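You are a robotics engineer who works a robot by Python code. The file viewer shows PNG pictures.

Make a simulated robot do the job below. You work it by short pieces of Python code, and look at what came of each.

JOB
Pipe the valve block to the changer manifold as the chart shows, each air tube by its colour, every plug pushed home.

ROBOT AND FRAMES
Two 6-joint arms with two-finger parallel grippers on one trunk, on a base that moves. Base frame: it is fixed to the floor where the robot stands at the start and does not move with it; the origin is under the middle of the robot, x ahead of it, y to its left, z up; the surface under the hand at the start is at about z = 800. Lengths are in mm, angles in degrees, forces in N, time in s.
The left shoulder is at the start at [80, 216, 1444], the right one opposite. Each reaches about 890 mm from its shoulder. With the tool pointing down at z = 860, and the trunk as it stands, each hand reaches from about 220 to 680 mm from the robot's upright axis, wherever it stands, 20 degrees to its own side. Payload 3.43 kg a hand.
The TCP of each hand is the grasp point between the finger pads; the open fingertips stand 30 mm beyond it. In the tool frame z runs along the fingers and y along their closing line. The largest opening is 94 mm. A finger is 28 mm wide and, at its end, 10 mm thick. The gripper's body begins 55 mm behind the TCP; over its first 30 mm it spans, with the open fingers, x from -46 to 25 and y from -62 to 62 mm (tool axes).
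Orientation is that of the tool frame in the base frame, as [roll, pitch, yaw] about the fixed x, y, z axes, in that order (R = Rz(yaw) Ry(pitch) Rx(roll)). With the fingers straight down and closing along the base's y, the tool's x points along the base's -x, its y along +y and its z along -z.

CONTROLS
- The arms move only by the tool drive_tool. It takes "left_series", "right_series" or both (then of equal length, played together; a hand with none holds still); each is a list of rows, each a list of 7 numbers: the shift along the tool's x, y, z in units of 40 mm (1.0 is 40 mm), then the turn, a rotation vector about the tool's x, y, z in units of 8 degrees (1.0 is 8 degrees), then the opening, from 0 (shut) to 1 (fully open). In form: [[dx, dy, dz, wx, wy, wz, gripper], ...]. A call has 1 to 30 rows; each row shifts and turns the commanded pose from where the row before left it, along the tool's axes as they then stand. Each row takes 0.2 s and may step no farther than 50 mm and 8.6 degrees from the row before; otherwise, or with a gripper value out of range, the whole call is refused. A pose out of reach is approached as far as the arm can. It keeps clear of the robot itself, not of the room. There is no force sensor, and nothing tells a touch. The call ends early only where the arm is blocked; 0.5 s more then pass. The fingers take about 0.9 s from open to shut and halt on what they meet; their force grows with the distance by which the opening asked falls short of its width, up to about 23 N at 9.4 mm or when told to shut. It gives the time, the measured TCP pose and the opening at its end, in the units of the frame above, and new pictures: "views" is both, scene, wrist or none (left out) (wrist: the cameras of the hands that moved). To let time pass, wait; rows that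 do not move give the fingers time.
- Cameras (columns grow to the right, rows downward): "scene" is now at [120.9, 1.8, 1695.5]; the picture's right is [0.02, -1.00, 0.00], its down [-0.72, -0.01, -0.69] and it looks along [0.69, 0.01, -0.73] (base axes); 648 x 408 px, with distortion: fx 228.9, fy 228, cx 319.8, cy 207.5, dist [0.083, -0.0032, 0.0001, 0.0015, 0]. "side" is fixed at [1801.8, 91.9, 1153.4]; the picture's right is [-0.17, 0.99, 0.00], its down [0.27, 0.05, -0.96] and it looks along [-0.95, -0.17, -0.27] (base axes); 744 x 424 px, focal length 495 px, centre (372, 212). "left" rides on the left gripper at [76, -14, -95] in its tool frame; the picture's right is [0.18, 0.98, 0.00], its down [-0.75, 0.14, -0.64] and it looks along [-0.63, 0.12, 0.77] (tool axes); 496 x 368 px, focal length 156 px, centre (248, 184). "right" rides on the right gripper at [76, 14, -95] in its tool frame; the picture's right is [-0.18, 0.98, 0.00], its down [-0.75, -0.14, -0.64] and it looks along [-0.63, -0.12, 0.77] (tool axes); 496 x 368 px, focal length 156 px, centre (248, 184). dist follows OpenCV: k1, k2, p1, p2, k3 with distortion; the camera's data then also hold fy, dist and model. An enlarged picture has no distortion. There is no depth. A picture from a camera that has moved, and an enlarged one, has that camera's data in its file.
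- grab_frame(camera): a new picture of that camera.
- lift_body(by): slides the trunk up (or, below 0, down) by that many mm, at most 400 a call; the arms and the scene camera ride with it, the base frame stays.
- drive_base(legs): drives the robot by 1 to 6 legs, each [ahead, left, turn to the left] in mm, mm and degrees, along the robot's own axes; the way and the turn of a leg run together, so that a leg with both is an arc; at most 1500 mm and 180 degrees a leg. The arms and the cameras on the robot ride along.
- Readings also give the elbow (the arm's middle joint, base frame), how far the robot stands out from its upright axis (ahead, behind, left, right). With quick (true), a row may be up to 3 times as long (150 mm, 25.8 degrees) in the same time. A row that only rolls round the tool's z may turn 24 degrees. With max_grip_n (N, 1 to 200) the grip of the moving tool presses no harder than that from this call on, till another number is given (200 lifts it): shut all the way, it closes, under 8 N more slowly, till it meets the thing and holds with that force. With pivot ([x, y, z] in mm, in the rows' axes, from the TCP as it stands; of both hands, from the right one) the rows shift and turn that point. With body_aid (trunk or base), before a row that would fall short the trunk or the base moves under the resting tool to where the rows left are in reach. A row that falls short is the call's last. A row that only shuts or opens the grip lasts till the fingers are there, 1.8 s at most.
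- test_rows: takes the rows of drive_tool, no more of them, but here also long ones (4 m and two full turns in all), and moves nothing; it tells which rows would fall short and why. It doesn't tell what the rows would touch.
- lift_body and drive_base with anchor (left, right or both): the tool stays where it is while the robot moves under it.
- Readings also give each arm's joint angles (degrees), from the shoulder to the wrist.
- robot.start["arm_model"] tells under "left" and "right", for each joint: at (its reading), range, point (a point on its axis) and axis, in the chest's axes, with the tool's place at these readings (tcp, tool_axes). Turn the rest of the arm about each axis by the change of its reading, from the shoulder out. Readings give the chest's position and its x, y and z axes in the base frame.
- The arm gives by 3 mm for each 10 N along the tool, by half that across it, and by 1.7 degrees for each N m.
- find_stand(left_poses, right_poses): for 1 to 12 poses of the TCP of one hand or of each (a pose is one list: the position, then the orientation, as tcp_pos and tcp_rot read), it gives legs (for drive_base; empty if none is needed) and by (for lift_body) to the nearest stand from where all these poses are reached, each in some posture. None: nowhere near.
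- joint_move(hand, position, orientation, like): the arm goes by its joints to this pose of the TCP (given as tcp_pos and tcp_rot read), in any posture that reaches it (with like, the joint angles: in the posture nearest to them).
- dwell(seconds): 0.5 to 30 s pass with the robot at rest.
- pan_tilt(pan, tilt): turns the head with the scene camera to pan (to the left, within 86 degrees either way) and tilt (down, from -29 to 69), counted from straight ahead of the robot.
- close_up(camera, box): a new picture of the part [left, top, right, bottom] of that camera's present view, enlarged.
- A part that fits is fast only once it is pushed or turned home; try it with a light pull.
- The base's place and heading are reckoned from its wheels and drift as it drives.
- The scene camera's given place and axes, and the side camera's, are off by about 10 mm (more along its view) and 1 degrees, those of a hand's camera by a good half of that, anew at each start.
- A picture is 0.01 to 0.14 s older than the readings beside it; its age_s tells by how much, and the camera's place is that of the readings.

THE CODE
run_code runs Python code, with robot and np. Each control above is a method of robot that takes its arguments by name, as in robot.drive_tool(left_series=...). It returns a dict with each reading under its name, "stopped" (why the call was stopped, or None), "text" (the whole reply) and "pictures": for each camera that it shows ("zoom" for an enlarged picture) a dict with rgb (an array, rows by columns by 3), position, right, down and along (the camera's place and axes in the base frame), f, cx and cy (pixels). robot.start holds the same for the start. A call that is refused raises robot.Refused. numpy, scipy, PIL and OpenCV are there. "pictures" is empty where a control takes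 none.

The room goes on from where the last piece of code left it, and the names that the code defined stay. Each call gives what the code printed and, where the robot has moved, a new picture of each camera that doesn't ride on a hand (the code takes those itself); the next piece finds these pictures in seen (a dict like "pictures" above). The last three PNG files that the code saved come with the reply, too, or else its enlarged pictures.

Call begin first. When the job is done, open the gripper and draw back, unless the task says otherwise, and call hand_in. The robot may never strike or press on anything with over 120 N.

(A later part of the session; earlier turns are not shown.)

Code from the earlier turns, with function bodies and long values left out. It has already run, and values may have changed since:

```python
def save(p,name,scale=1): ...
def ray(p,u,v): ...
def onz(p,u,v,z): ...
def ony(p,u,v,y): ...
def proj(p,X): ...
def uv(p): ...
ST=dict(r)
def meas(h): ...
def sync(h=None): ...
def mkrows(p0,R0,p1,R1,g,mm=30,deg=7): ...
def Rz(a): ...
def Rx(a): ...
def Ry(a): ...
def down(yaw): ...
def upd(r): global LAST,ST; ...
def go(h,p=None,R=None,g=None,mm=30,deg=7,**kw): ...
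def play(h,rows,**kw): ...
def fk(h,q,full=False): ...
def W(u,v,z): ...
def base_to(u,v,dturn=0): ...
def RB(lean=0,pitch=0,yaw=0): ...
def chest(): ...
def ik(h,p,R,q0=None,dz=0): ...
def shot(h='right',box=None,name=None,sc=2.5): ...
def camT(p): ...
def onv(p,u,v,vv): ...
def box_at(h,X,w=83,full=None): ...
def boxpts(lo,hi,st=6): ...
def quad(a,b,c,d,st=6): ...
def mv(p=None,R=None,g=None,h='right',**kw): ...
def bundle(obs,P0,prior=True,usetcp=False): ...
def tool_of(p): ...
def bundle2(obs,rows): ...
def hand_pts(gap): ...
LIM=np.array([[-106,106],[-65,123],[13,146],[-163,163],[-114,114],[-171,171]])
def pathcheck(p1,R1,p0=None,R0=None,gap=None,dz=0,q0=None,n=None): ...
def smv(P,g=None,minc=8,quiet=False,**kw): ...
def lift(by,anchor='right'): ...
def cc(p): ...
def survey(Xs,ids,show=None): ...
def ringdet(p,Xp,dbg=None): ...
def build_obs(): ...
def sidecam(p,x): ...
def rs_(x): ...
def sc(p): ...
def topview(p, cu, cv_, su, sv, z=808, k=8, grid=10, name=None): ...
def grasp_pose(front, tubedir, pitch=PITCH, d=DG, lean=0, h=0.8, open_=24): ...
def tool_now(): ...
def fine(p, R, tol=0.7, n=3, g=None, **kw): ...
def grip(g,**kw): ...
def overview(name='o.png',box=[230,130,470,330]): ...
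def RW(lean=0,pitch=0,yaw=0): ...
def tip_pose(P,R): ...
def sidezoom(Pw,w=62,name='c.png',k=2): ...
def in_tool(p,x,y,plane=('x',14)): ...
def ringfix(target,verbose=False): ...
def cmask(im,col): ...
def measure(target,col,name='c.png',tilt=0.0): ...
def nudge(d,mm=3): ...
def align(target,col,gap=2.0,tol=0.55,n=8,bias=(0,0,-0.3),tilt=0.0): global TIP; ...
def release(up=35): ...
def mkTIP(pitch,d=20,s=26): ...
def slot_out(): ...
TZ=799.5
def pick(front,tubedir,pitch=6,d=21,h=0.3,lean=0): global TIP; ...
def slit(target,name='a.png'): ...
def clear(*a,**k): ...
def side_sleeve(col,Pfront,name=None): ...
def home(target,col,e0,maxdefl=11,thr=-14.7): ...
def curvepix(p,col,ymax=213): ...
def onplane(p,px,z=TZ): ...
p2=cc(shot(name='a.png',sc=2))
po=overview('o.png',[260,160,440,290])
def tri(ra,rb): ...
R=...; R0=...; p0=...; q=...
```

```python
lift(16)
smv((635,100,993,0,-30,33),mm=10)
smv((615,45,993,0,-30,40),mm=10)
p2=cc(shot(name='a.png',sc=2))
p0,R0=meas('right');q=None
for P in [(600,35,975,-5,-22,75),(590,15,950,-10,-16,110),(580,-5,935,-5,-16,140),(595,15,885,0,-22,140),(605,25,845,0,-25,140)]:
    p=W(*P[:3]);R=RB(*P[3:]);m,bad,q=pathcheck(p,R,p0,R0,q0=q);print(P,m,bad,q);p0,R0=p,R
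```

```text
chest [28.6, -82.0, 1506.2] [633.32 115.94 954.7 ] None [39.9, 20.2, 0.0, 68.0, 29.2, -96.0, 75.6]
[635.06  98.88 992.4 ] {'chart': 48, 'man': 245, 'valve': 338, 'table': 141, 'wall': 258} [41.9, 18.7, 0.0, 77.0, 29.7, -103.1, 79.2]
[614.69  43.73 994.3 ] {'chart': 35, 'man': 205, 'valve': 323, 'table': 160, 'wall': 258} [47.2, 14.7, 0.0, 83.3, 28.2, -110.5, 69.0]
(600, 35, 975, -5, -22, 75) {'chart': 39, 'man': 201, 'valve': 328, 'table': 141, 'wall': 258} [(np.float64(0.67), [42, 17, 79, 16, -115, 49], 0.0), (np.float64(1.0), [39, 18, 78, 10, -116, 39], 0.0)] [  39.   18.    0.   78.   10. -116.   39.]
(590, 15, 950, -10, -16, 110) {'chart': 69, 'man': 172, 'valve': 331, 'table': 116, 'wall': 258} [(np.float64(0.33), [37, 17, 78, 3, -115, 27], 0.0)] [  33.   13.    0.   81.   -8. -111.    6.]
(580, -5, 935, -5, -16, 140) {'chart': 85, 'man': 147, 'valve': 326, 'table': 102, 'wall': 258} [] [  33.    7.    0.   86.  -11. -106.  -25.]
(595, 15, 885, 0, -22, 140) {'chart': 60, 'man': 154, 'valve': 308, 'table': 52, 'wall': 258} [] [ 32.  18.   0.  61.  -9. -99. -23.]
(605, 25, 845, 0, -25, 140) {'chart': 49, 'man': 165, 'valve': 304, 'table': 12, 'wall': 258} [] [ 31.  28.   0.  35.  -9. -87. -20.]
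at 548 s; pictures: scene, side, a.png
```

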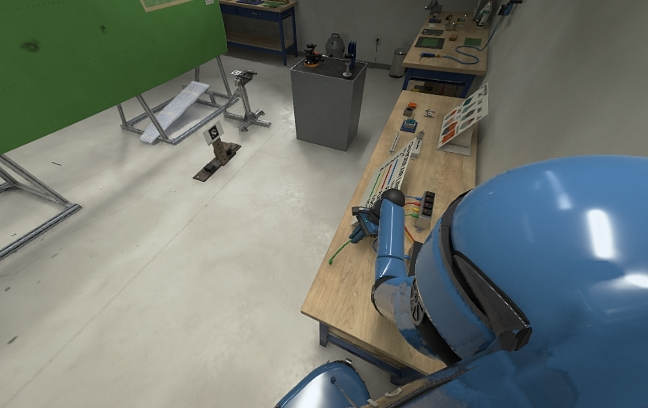

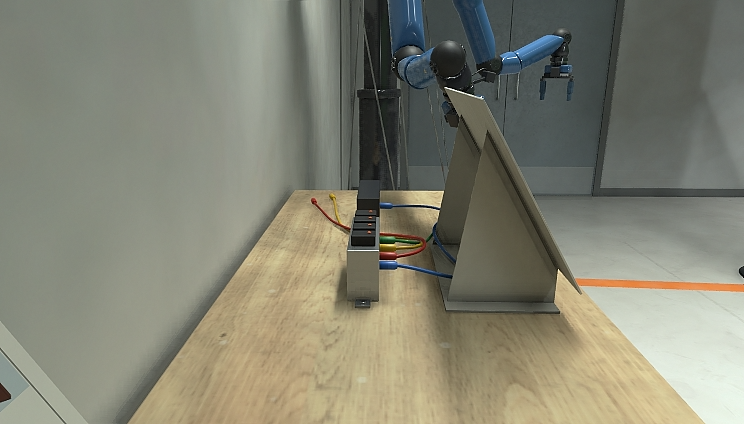

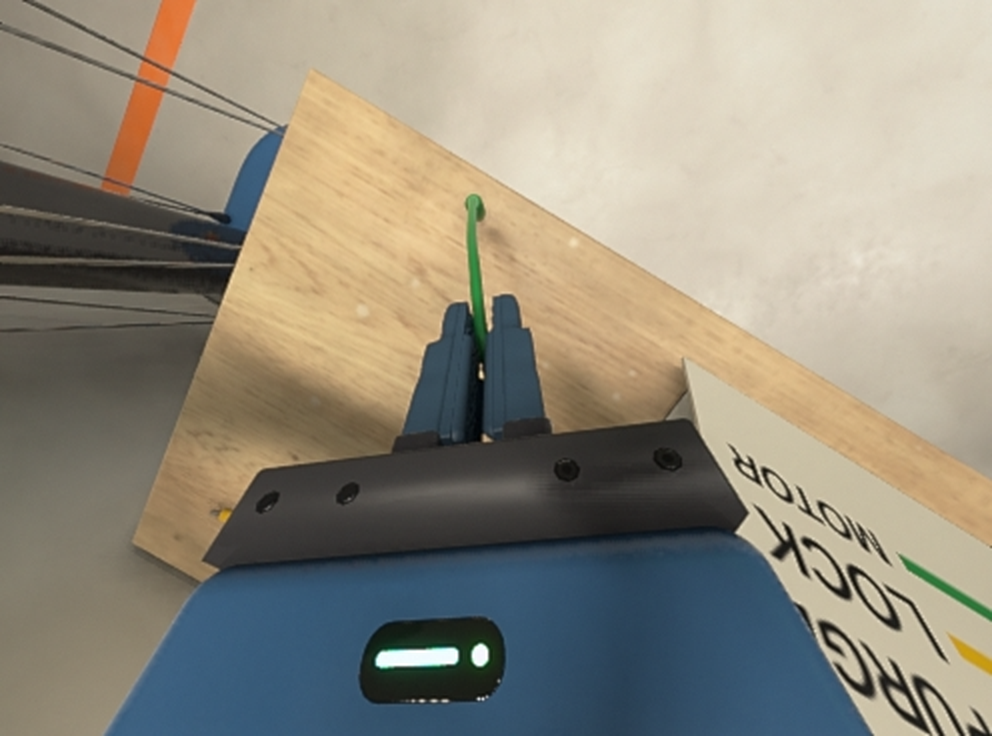

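```python
for yaw,(u_,v_) in [(65,(610,40)),(90,(605,30)),(115,(598,20)),(140,(590,5))]:
    best=[]
    for lean in (-20,-10,0,10,20):
        for pitch in (-25,-15,-5,5):
            for z in (1010,995,980,965,950):
                c=clear(W(u_,v_,z),RB(lean,pitch,yaw),10)
                if c['q'][4]>=-112 and c['chart']>25 and c['q'][1]>-10:
                    best.append((z-0.9*pitch-abs(lean)*0.2,lean,pitch,z,c['q'],c['chart']));break
    print(yaw,sorted(best,key=lambda t:-t[0])[:3])
```

```text
65 [(1028.5, 20, -25, 1010, [49, 11, 90, 32, -109, 39], 53), (1021.5, 10, -15, 1010, [43, 10, 95, 18, -110, 45], 77), (1019.5, 20, -15, 1010, [47, 7, 98, 26, -104, 41], 77)]
90 [(1014.5, 0, -5, 1010, [37, 10, 97, 2, -112, 23], 87), (1012.5, 10, -5, 1010, [41, 8, 99, 12, -109, 21], 85), (1010.5, 20, -5, 1010, [46, 6, 100, 21, -105, 18], 81)]
115 [(1012.5, -10, -5, 1010, [31, 8, 99, -11, -112, 0], 96), (1010.5, -20, -5, 1010, [27, 9, 97, -21, -112, 2], 103), (1005.5, 0, 5, 1010, [37, 3, 106, 0, -104, -3], 100)]
140 [(1019.5, -20, -15, 1010, [26, 7, 98, -25, -112, -22], 101), (1012.5, -10, -5, 1010, [32, 4, 105, -12, -109, -26], 96), (1010.5, -20, -5, 1010, [27, 2, 105, -21, -105, -23], 107)]
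at 548 s; pictures: none, as the robot has not moved
```

```python
for P in [(608,35,1005,15,-15,65),(603,25,1010,8,-5,90),(596,10,1010,-5,-3,115),(585,-5,1005,-12,-6,142)]:
    smv(P,mm=12)
p2=cc(shot(name='a.png',sc=2))
smv((585,-5,955,-8,-15,142),mm=10)
p2=cc(shot(name='b.png',sc=2))
```

```text
[ 607.65   36.1  1005.1 ] {'chart': 52, 'man': 201, 'valve': 333, 'table': 164, 'wall': 258} [45.7, 8.0, 0.0, 96.6, 21.8, -106.1, 42.3]
[ 603.28   24.02 1009.6 ] {'chart': 83, 'man': 209, 'valve': 347, 'table': 174, 'wall': 258} [40.9, 7.7, 0.0, 99.6, 9.6, -109.6, 20.7]
[ 597.     12.74 1009.2 ] {'chart': 90, 'man': 190, 'valve': 351, 'table': 179, 'wall': 258} [35.0, 6.5, 0.0, 101.6, -5.4, -111.1, -2.3]
[ 584.39   -6.17 1006.6 ] {'chart': 96, 'man': 174, 'valve': 353, 'table': 172, 'wall': 258} [32.0, 1.7, 0.0, 106.0, -14.4, -107.5, -29.0]
[583.19  -2.75 953.2 ] {'chart': 91, 'man': 151, 'valve': 334, 'table': 121, 'wall': 258} [32.1, 6.5, 0.0, 90.2, -13.6, -107.0, -26.6]
at 558 s; pictures: scene, side, a.png, b.png
```

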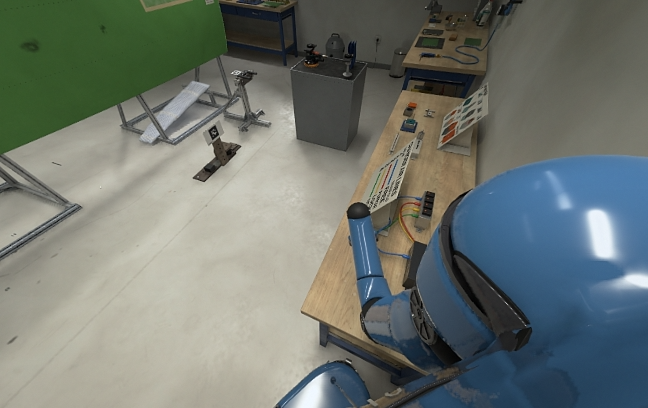

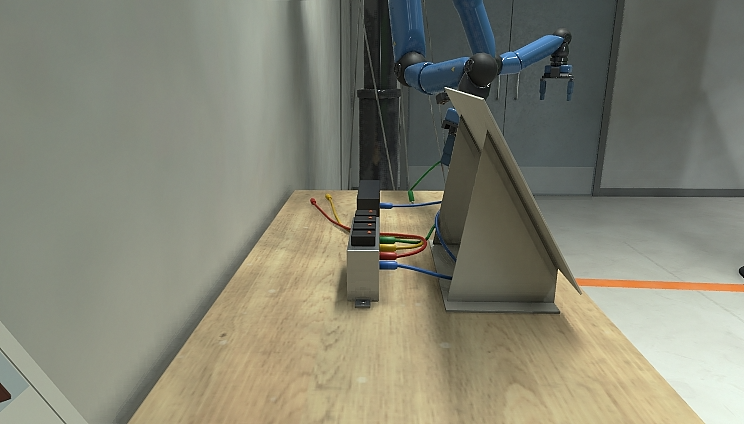

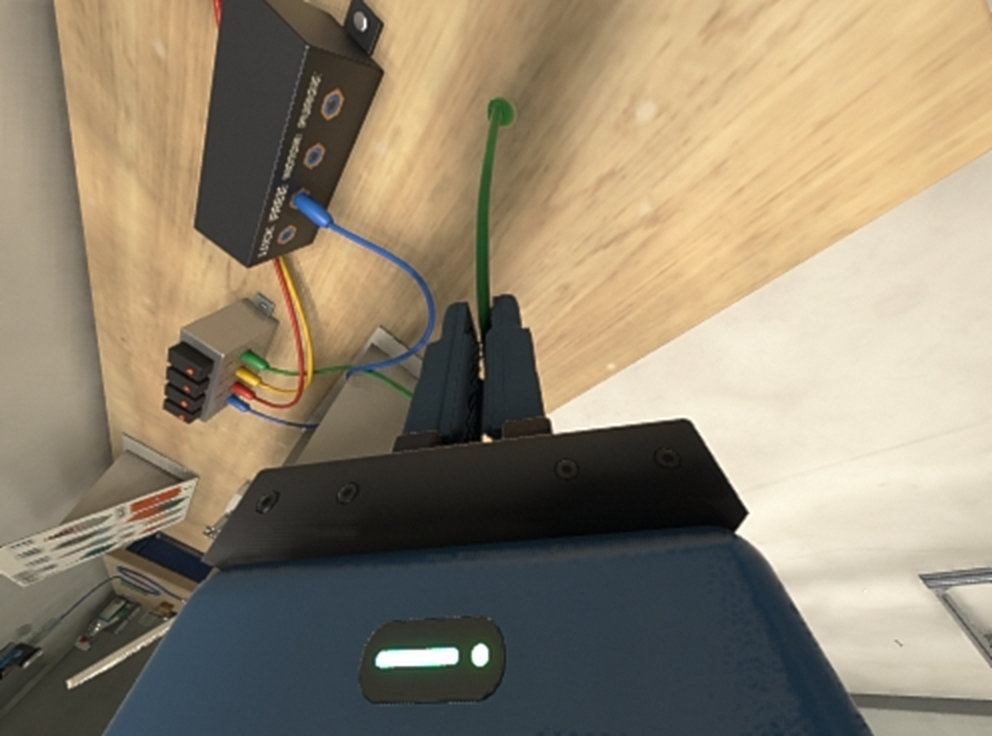

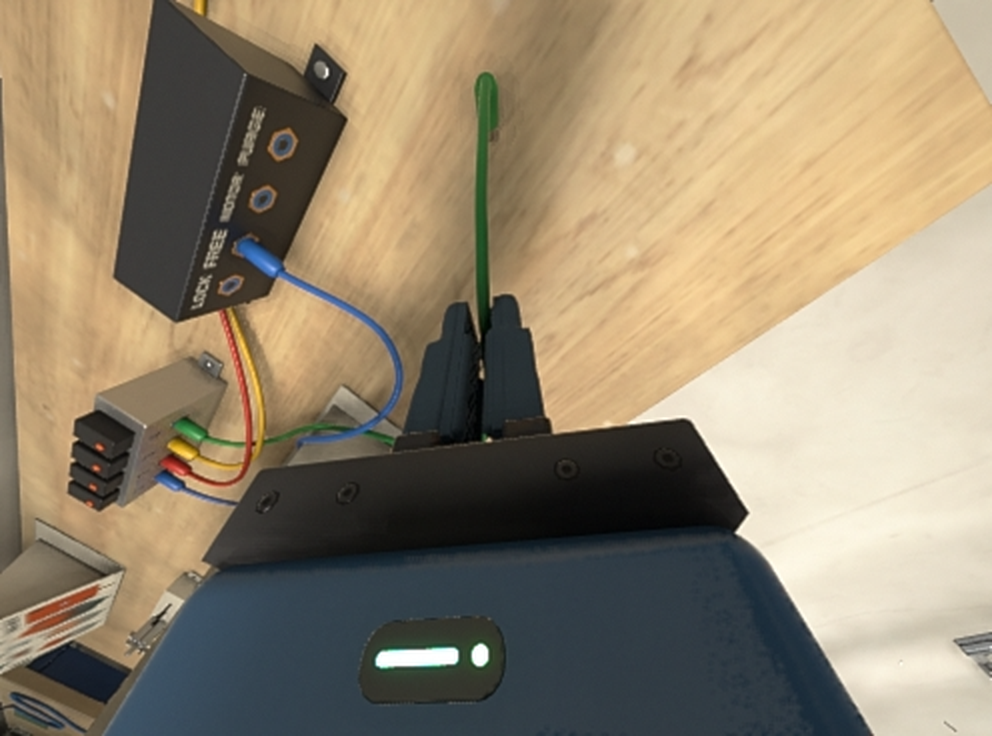

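```python
print(onplane(p2,(247,68)))
p0,R0=meas('right');q=None
for P in [(580,-10,1005,-12,-6,142),(550,-40,1005,-12,-4,145),(560,-25,975,-10,-8,145),(585,15,930,-8,-12,145),(605,45,880,-5,-15,145),(612,55,838,-5,-18,145)]:
    p=W(*P[:3]);R=RB(*P[3:]);m,bad,q=pathcheck(p,R,p0,R0,q0=q);print(P,m,bad,q);p0,R0=p,R
```

```text
[523.35 -87.4  799.5 ]
(580, -10, 1005, -12, -6, 142) {'chart': 100, 'man': 159, 'valve': 350, 'table': 145, 'wall': 258} [] [  32.    1.    0.  107.  -14. -107.  -29.]
(550, -40, 1005, -12, -4, 145) {'chart': 122, 'man': 149, 'valve': 362, 'table': 172, 'wall': 256} [] [  35.   -7.    0.  115.  -13. -105.  -34.]
(560, -25, 975, -10, -8, 145) {'chart': 124, 'man': 143, 'valve': 360, 'table': 142, 'wall': 258} [] [  33.   -3.    0.  105.  -13. -104.  -32.]
(585, 15, 930, -8, -12, 145) {'chart': 94, 'man': 152, 'valve': 339, 'table': 96, 'wall': 258} [] [  30.    6.    0.   86.  -12. -100.  -26.]
(605, 45, 880, -5, -15, 145) {'chart': 68, 'man': 180, 'valve': 327, 'table': 47, 'wall': 258} [] [ 28.  16.   0.  64. -11. -92. -23.]
(612, 55, 838, -5, -18, 145) {'chart': 57, 'man': 190, 'valve': 324, 'table': 4, 'wall': 258} [] [ 27.  25.   0.  41. -12. -81. -19.]
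at 558 s; pictures: none, as the robot has not moved
```

```python
for P in [(580,-10,1005,-12,-6,142),(558,-32,1000,-12,-9,143),(568,-18,968,-10,-13,144),(598,25,925,-8,-14,145)]:
    smv(P,mm=10)
p2=cc(shot(name='a.png',sc=2))
for P in [(614,50,880,-5,-16,145),(620,58,843,-5,-18,145)]:
    smv(P,mm=10,minc=4)
p2=cc(shot(name='b.png',sc=2))
```

```text
[ 581.06  -11.42 1005.1 ] {'chart': 100, 'man': 159, 'valve': 350, 'table': 145, 'wall': 258} [32.6, 1.0, 0.0, 106.7, -14.3, -107.6, -29.1]
[ 559.95  -31.66 1000.8 ] {'chart': 115, 'man': 150, 'valve': 359, 'table': 166, 'wall': 258} [33.5, -2.7, 0.0, 109.7, -15.3, -108.5, -31.4]
[565.58 -17.35 968.8 ] {'chart': 112, 'man': 145, 'valve': 351, 'table': 134, 'wall': 259} [31.8, 1.2, 0.0, 99.1, -15.4, -107.2, -29.4]
[597.85  23.64 923.6 ] {'chart': 79, 'man': 158, 'valve': 334, 'table': 91, 'wall': 259} [29.4, 9.9, 0.0, 80.8, -13.1, -99.7, -25.2]
[615.27  50.82 878.8 ] {'chart': 59, 'man': 186, 'valve': 324, 'table': 47, 'wall': 259} [28.2, 19.0, 0.0, 59.6, -11.1, -91.6, -22.6]
[618.86  57.76 844.1 ] {'chart': 50, 'man': 194, 'valve': 320, 'table': 9, 'wall': 259} [27.6, 25.7, 0.0, 41.6, -11.4, -82.3, -19.5]
at 568 s; pictures: scene, side, a.png, b.png
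```

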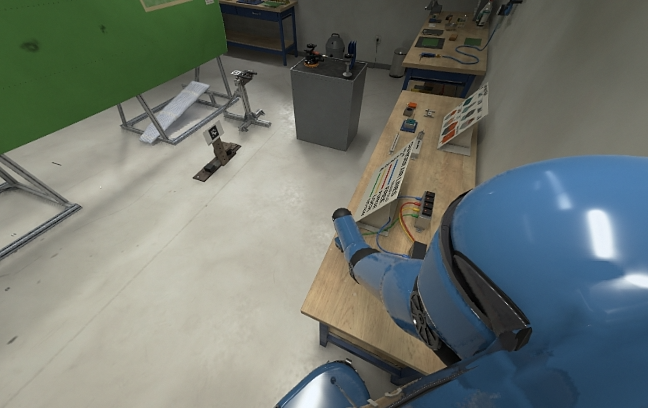

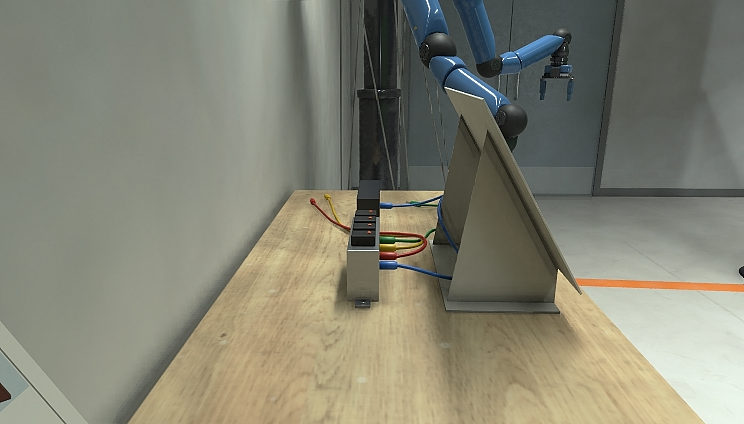

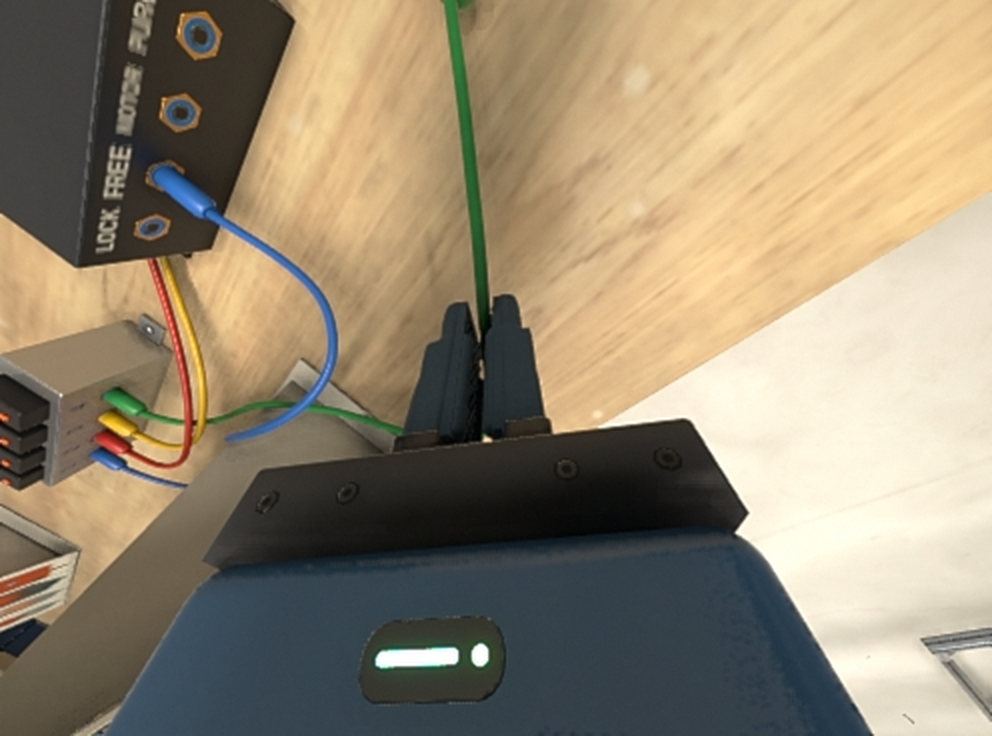

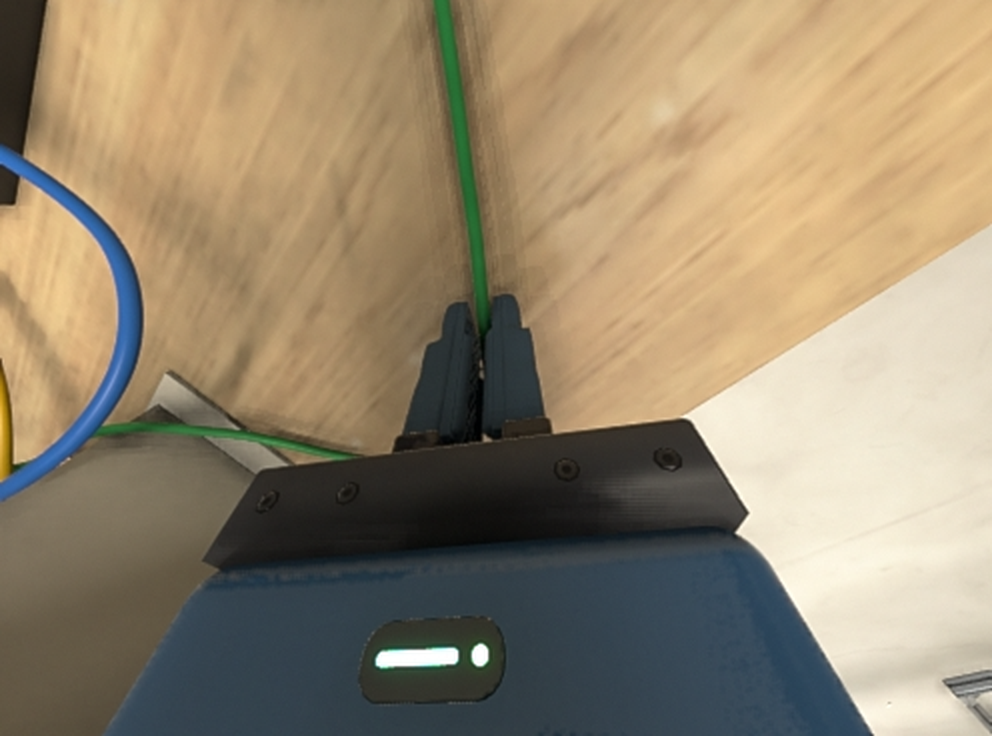

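```python
print(grip(0.35,max_grip_n=200))
smv((615,52,900,0,-5,145),mm=10,minc=4)
smv((570,10,930,0,0,60),quiet=True)
smv((535,-50,900,0,6,-25))
p2=cc(shot(name='b.png',sc=2))
topview(p2,520,-70,160,160,z=806.3,k=6,grid=10,name='t.png');
```

```text
32.4
[615.41  51.1  900.6 ] {'chart': 56, 'man': 186, 'valve': 320, 'table': 39, 'wall': 259} [32.6, 12.0, 0.0, 75.1, -2.2, -90.9, -28.6]
[535.06 -52.23 900.1 ] {'chart': 118, 'man': 105, 'valve': 338, 'table': 69, 'wall': 259} [41.8, -6.0, 0.0, 95.9, -4.5, -93.9, 132.3]
at 577 s; pictures: scene, side, b.png, t.png
```

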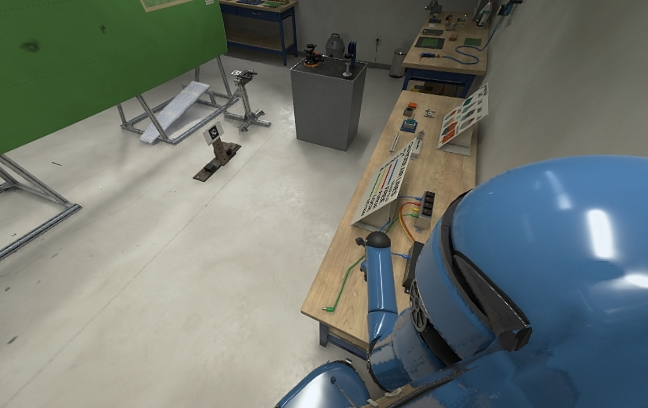

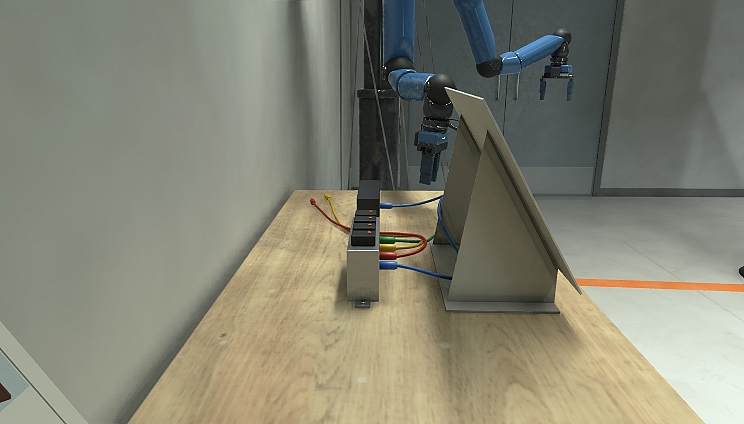

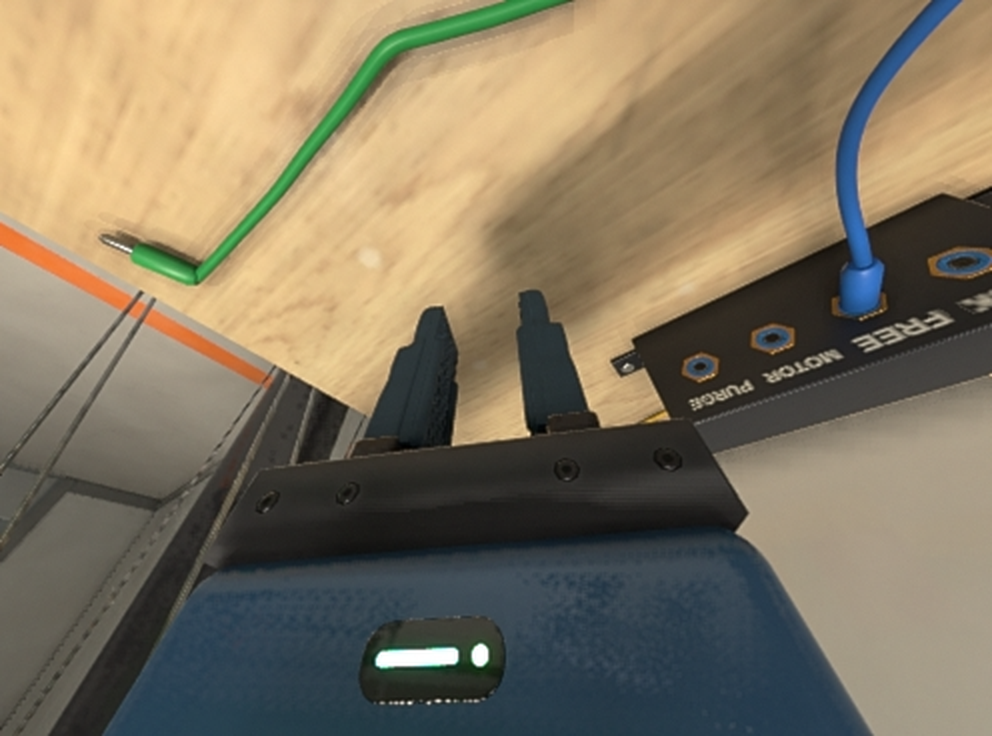

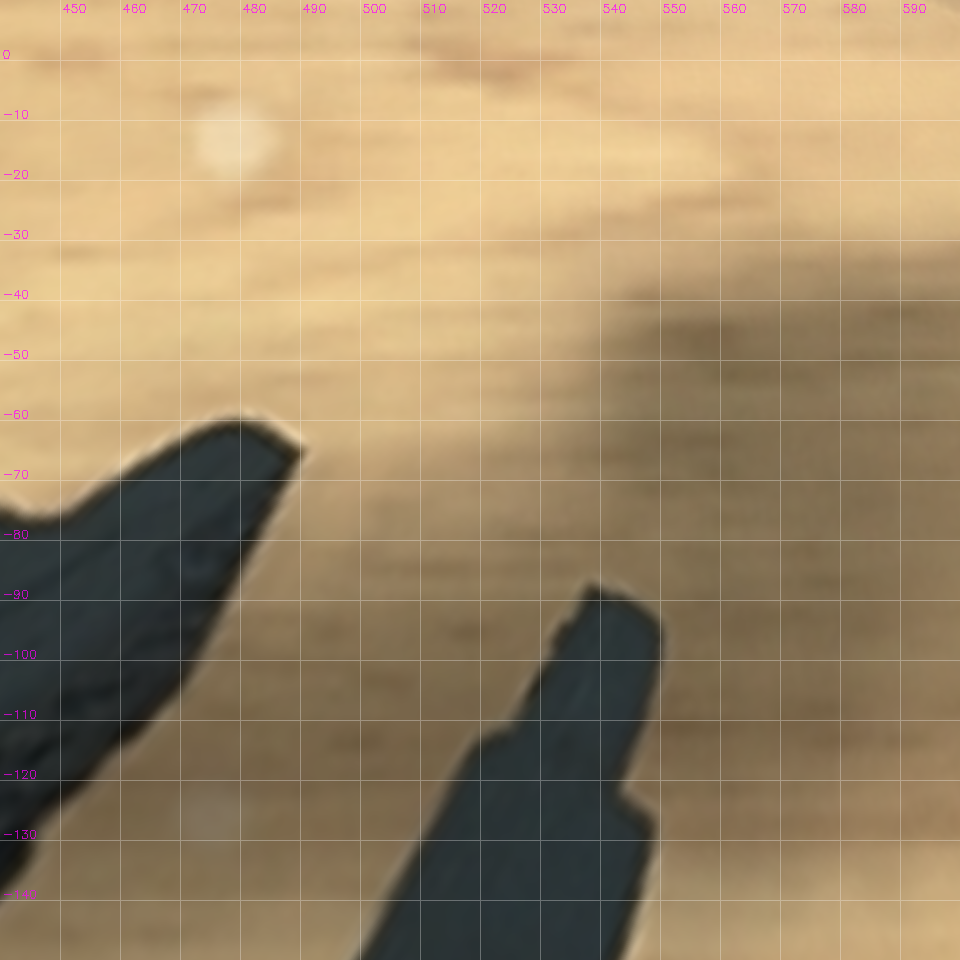

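```python
overview('o.png',[290,215,430,335])
topview(p2,480,40,320,220,z=804,k=4,grid=20,name='t.png')
robot.dwell(seconds=2)
p3=cc(shot(box=[20,0,300,200],name='a.png',sc=2))
```

```text
at 579 s; pictures: scene, side, o.png, t.png, a.png
```

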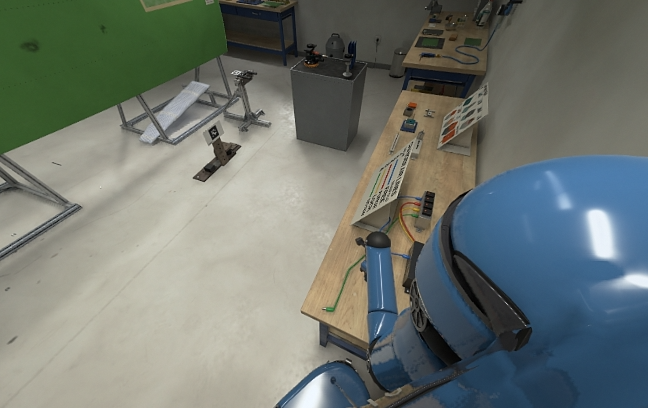

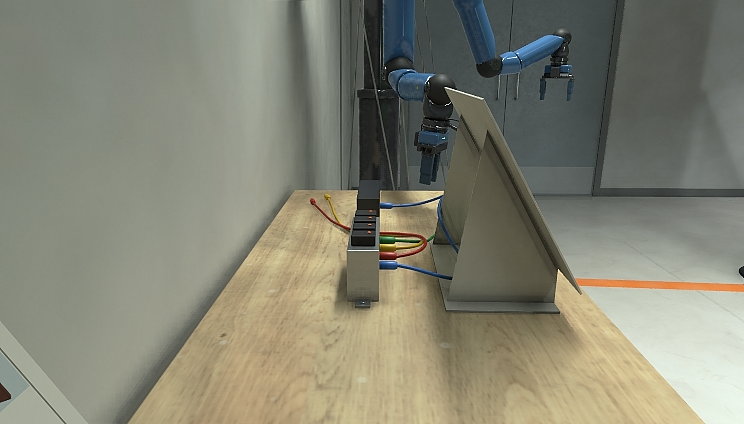

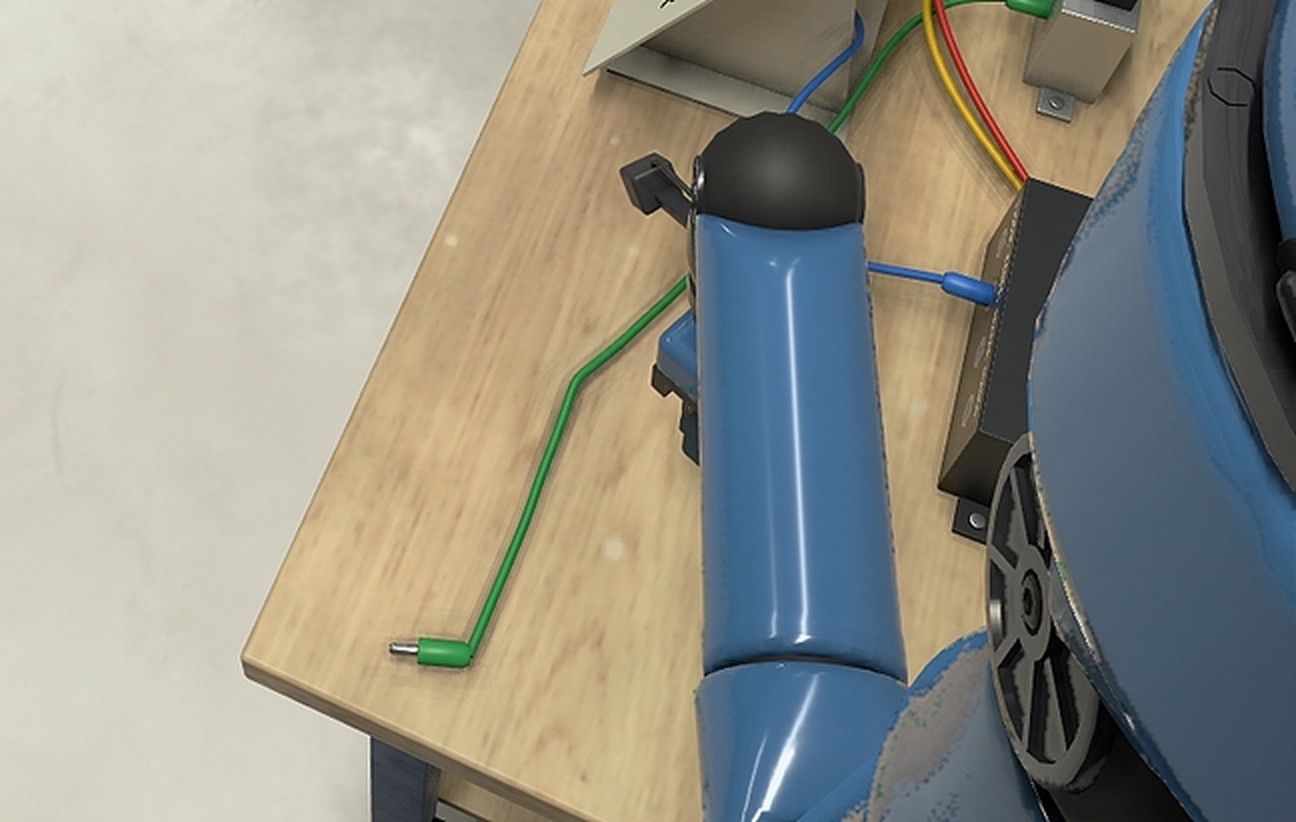

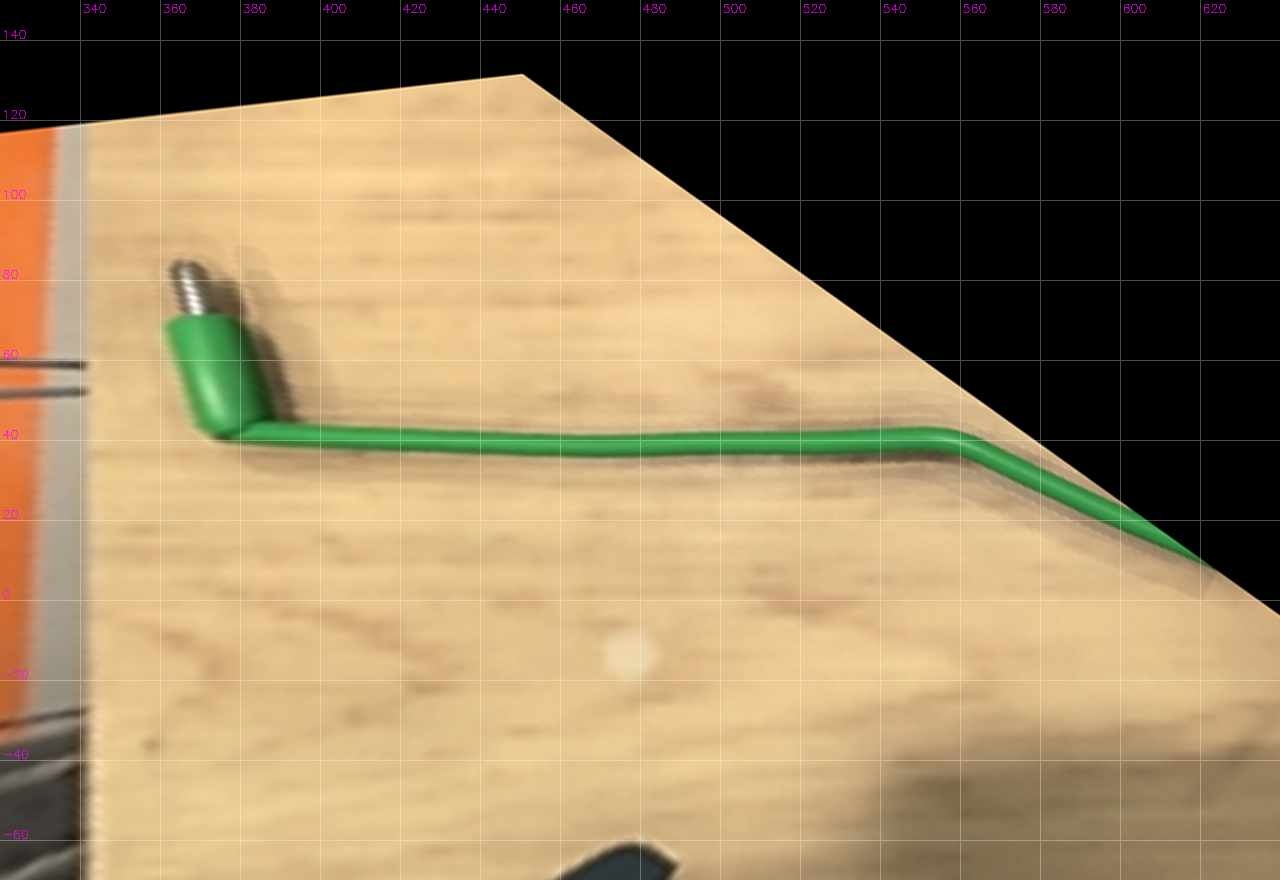

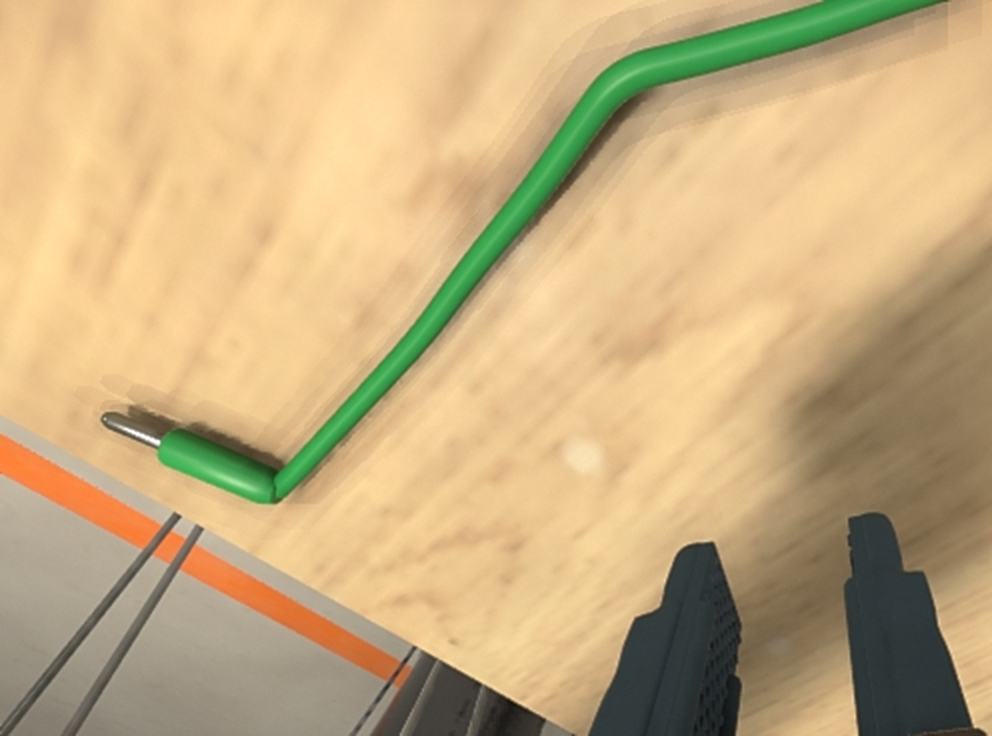

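```python
def grasp_pose_r(front,tubedir,pitch=6,d=21,lean=0,h=0.8,open_=24):
    # reversed hand: tool +x toward the tip
    R=RB(lean,-pitch,tubedir+90)
    c=W(front[0]+d*np.cos(np.radians(tubedir)),front[1]+d*np.sin(np.radians(tubedir)),TZ+6.8)
    tips=np.array([[x,y,30] for x in(-14,14) for y in(-open_/2-10,open_/2+10)])@R.T
    s=(c[2]+tips[:,2].min()-TZ-h)/R[2,2]
    return c-R[:,2]*s,R,s
print(LIM)
for fr,td in (((370,71),-74),((362,48),-10),((375,45),0),((400,40),10)):
    p,R,s_=grasp_pose_r(fr,td,d=11 if td<-30 else 21)
    for dz in (0,30,70):
        print(fr,td,dz,clear(p+[0,0,dz],R,24))
R=RB(0,-6,180)
print(clear(W(655,-150,875),R,13,q0=[58,14,0,64,6,-78,-85]))
```

```text
[[-106  106]
 [ -65  123]
 [  13  146]
 [-163  163]
 [-114  114]
 [-171  171]]
(370, 71) -74 0 {'q': [9, -19, 94, 5, -72, 123], 'ikerr': 0.0, 'chart': 302, 'man': 261, 'valve': 518, 'table': 1, 'wall': 195}
(370, 71) -74 30 {'q': [9, -21, 101, 5, -77, 123], 'ikerr': 0.0, 'chart': 301, 'man': 263, 'valve': 520, 'table': 31, 'wall': 188}
(370, 71) -74 70 {'q': [9, -22, 109, 5, -84, 124], 'ikerr': 0.0, 'chart': 302, 'man': 271, 'valve': 524, 'table': 71, 'wall': 181}
(362, 48) -10 0 {'q': [14, -16, 92, 5, -79, 54], 'ikerr': 0.0, 'chart': 291, 'man': 241, 'valve': 509, 'table': 1, 'wall': 213}
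(362, 48) -10 30 {'q': [14, -17, 99, 5, -85, 55], 'ikerr': 0.0, 'chart': 293, 'man': 243, 'valve': 512, 'table': 31, 'wall': 206}
(362, 48) -10 70 {'q': [14, -19, 107, 5, -92, 55], 'ikerr': 0.0, 'chart': 297, 'man': 251, 'valve': 516, 'table': 71, 'wall': 201}
(375, 45) 0 0 {'q': [15, -14, 90, 4, -81, 43], 'ikerr': 0.0, 'chart': 278, 'man': 228, 'valve': 496, 'table': 1, 'wall': 223}
(375, 45) 0 30 {'q': [15, -15, 97, 4, -86, 44], 'ikerr': 0.0, 'chart': 280, 'man': 230, 'valve': 499, 'table': 31, 'wall': 216}
(375, 45) 0 70 {'q': [15, -17, 106, 4, -93, 44], 'ikerr': 0.0, 'chart': 284, 'man': 238, 'valve': 504, 'table': 71, 'wall': 211}
(400, 40) 10 0 {'q': [18, -11, 88, 3, -82, 30], 'ikerr': 0.0, 'chart': 254, 'man': 210, 'valve': 473, 'table': 1, 'wall': 237}
(400, 40) 10 30 {'q': [18, -12, 95, 3, -87, 31], 'ikerr': 0.0, 'chart': 257, 'man': 213, 'valve': 476, 'table': 31, 'wall': 231}
(400, 40) 10 70 {'q': [18, -14, 103, 3, -95, 31], 'ikerr': 0.0, 'chart': 258, 'man': 221, 'valve': 480, 'table': 71, 'wall': 226}
{'q': [59, 11, 72, -6, -82, -89], 'ikerr': 0.0, 'chart': 79, 'man': 10, 'valve': 201, 'table': 44, 'wall': 201}
at 579 s; pictures: none, as the robot has not moved
```

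```python
def testpath(Ps):
    p0,R0=meas('right');rows=[]
    for p,R in Ps:
        rows+=mkrows(p0,R0,p,R,0.3,400,90);p0,R0=p,R
    r=robot.test_rows(right_series=rows);print(len(rows),r['text'][:500])
pA,RA,_=grasp_pose_r((370,71),-74,pitch=-6,d=11)
pB,RB_,_=grasp_pose_r((370,71),-74,pitch=6,d=11)
pC,RC,_=grasp_pose_r((365,43),0,pitch=12,d=21)
testpath([(W(450,40,900),RA),(pA+[0,0,30],RA),(pA,RA)])
testpath([(W(450,40,900),RB_),(pB+[0,0,30],RB_),(pB,RB_)])
testpath([(W(450,40,900),RC),(pC+[0,0,30],RC),(pC,RC)])
```

```text
3 every row is in reach
3 every row is in reach
4 every row is in reach
at 579 s; pictures: scene, side
```

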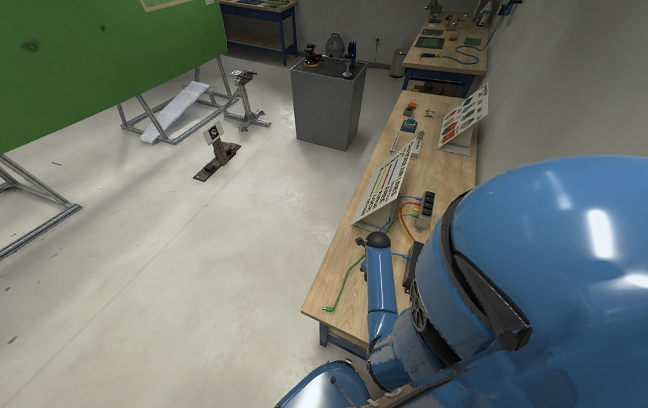

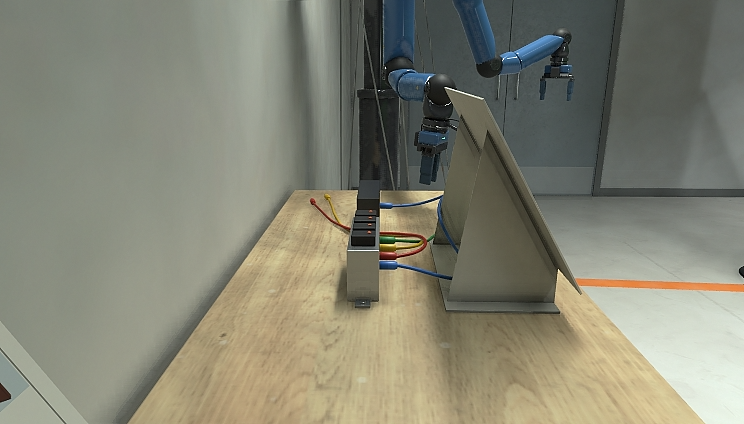

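```python
pA,RA,_=grasp_pose_r((370,71),-74,pitch=0,d=11)
smv((440,40,890,RA),g=0.3)
smv((*uv(pA+[0,0,30]),RA),mm=12)
p2=cc(shot(name='b.png',sc=2))
z=cc(shot(box=box_at('right',W(373,58,806),160,p2)))
topview(z,375,60,90,90,z=806.3,k=10,grid=10,name='t.png');
```

```text
[441.07  42.27 889.2 ] {'chart': 155, 'man': 128, 'valve': 365, 'table': 60, 'wall': 223} [18.7, -14.6, 0.0, 102.1, -0.2, -87.5, 114.4]
[370.92  61.2  861.6 ] {'chart': 260, 'man': 238, 'valve': 481, 'table': 31, 'wall': 194} [3.8, -18.5, 0.0, 99.9, -0.1, -81.5, 129.5]
at 582 s; pictures: scene, side, b.png, t.png
```

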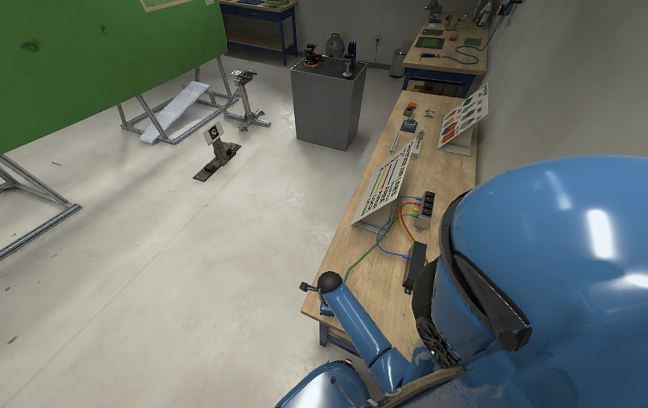

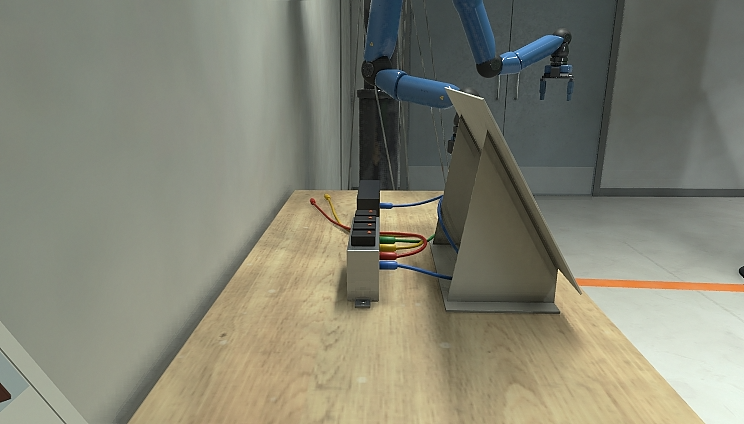

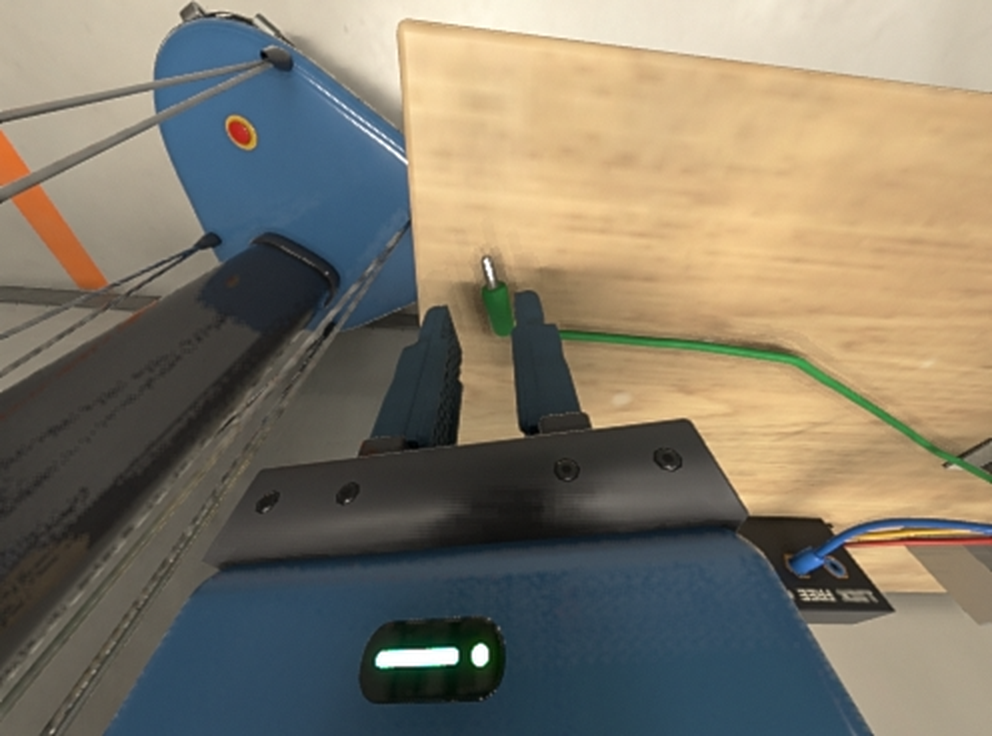

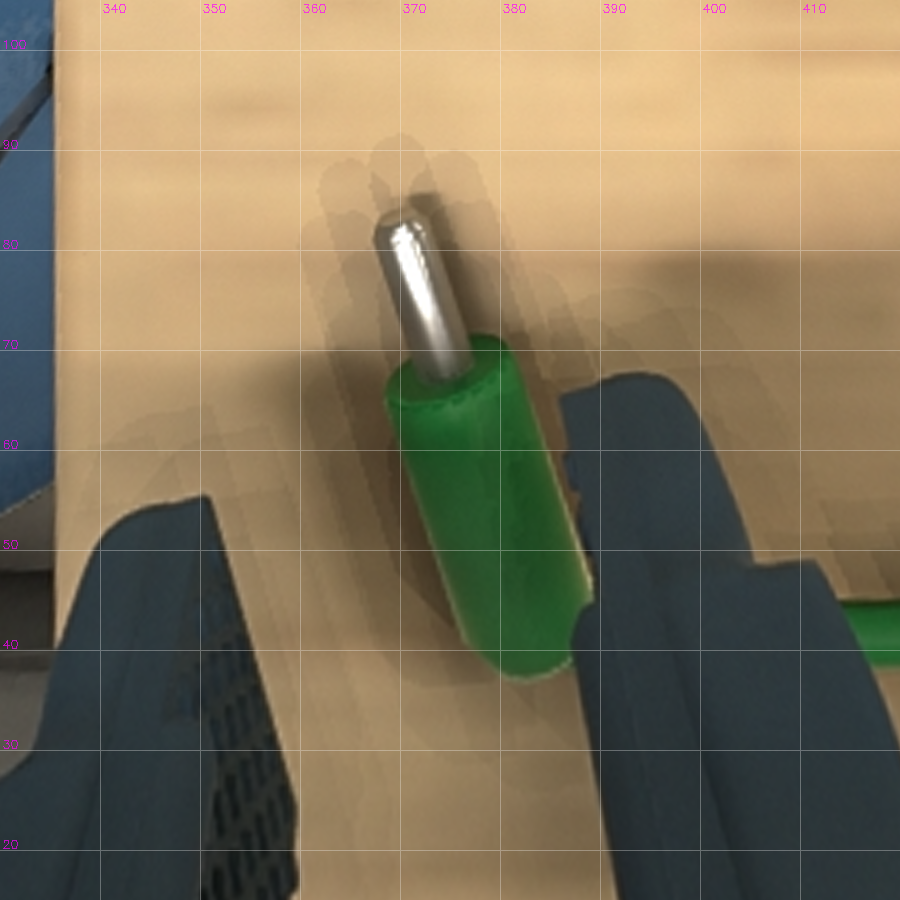

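```python
pA,RA,s_=grasp_pose_r((374.7,68),-73.5,pitch=0,d=9,h=0.8)
mv(pA+[0,0,14],RA,g=0.25,mm=8)
print(fine(pA+[0,0,7],RA,n=2),fine(pA,RA,n=1))
print(grip(0.0,max_grip_n=14))
nudge([0,0,5])
rear=np.array([382.6,40.5])
for td,sh in ((-55,2),(-35,5),(-15,8),(5,11),(15,12)):
    fr=rear+[sh,0]-29*np.array([np.cos(np.radians(td)),np.sin(np.radians(td))])
    p,R,_=grasp_pose_r(fr,td,pitch=0,d=9,h=5.5)
    ok=mv(p,R,mm=6)
    if not ok: break
print(uv(meas('right')[0]),ST['right_joint angles'],ST['right_finger_gap'])
p2=cc(shot(name='b.png',sc=2))
```

```text
[-0.21 -0.28 -0.36] [-0.69 -0.68  0.05]
13.2
  pose error [ 0.17  2.23 -2.8 ] 0.5
[374.94  35.19 835.5 ] [8.9, -20.1, 0.0, 96.1, 0.1, -76.0, 35.6] 13.2
at 591 s; pictures: scene, side, b.png
```

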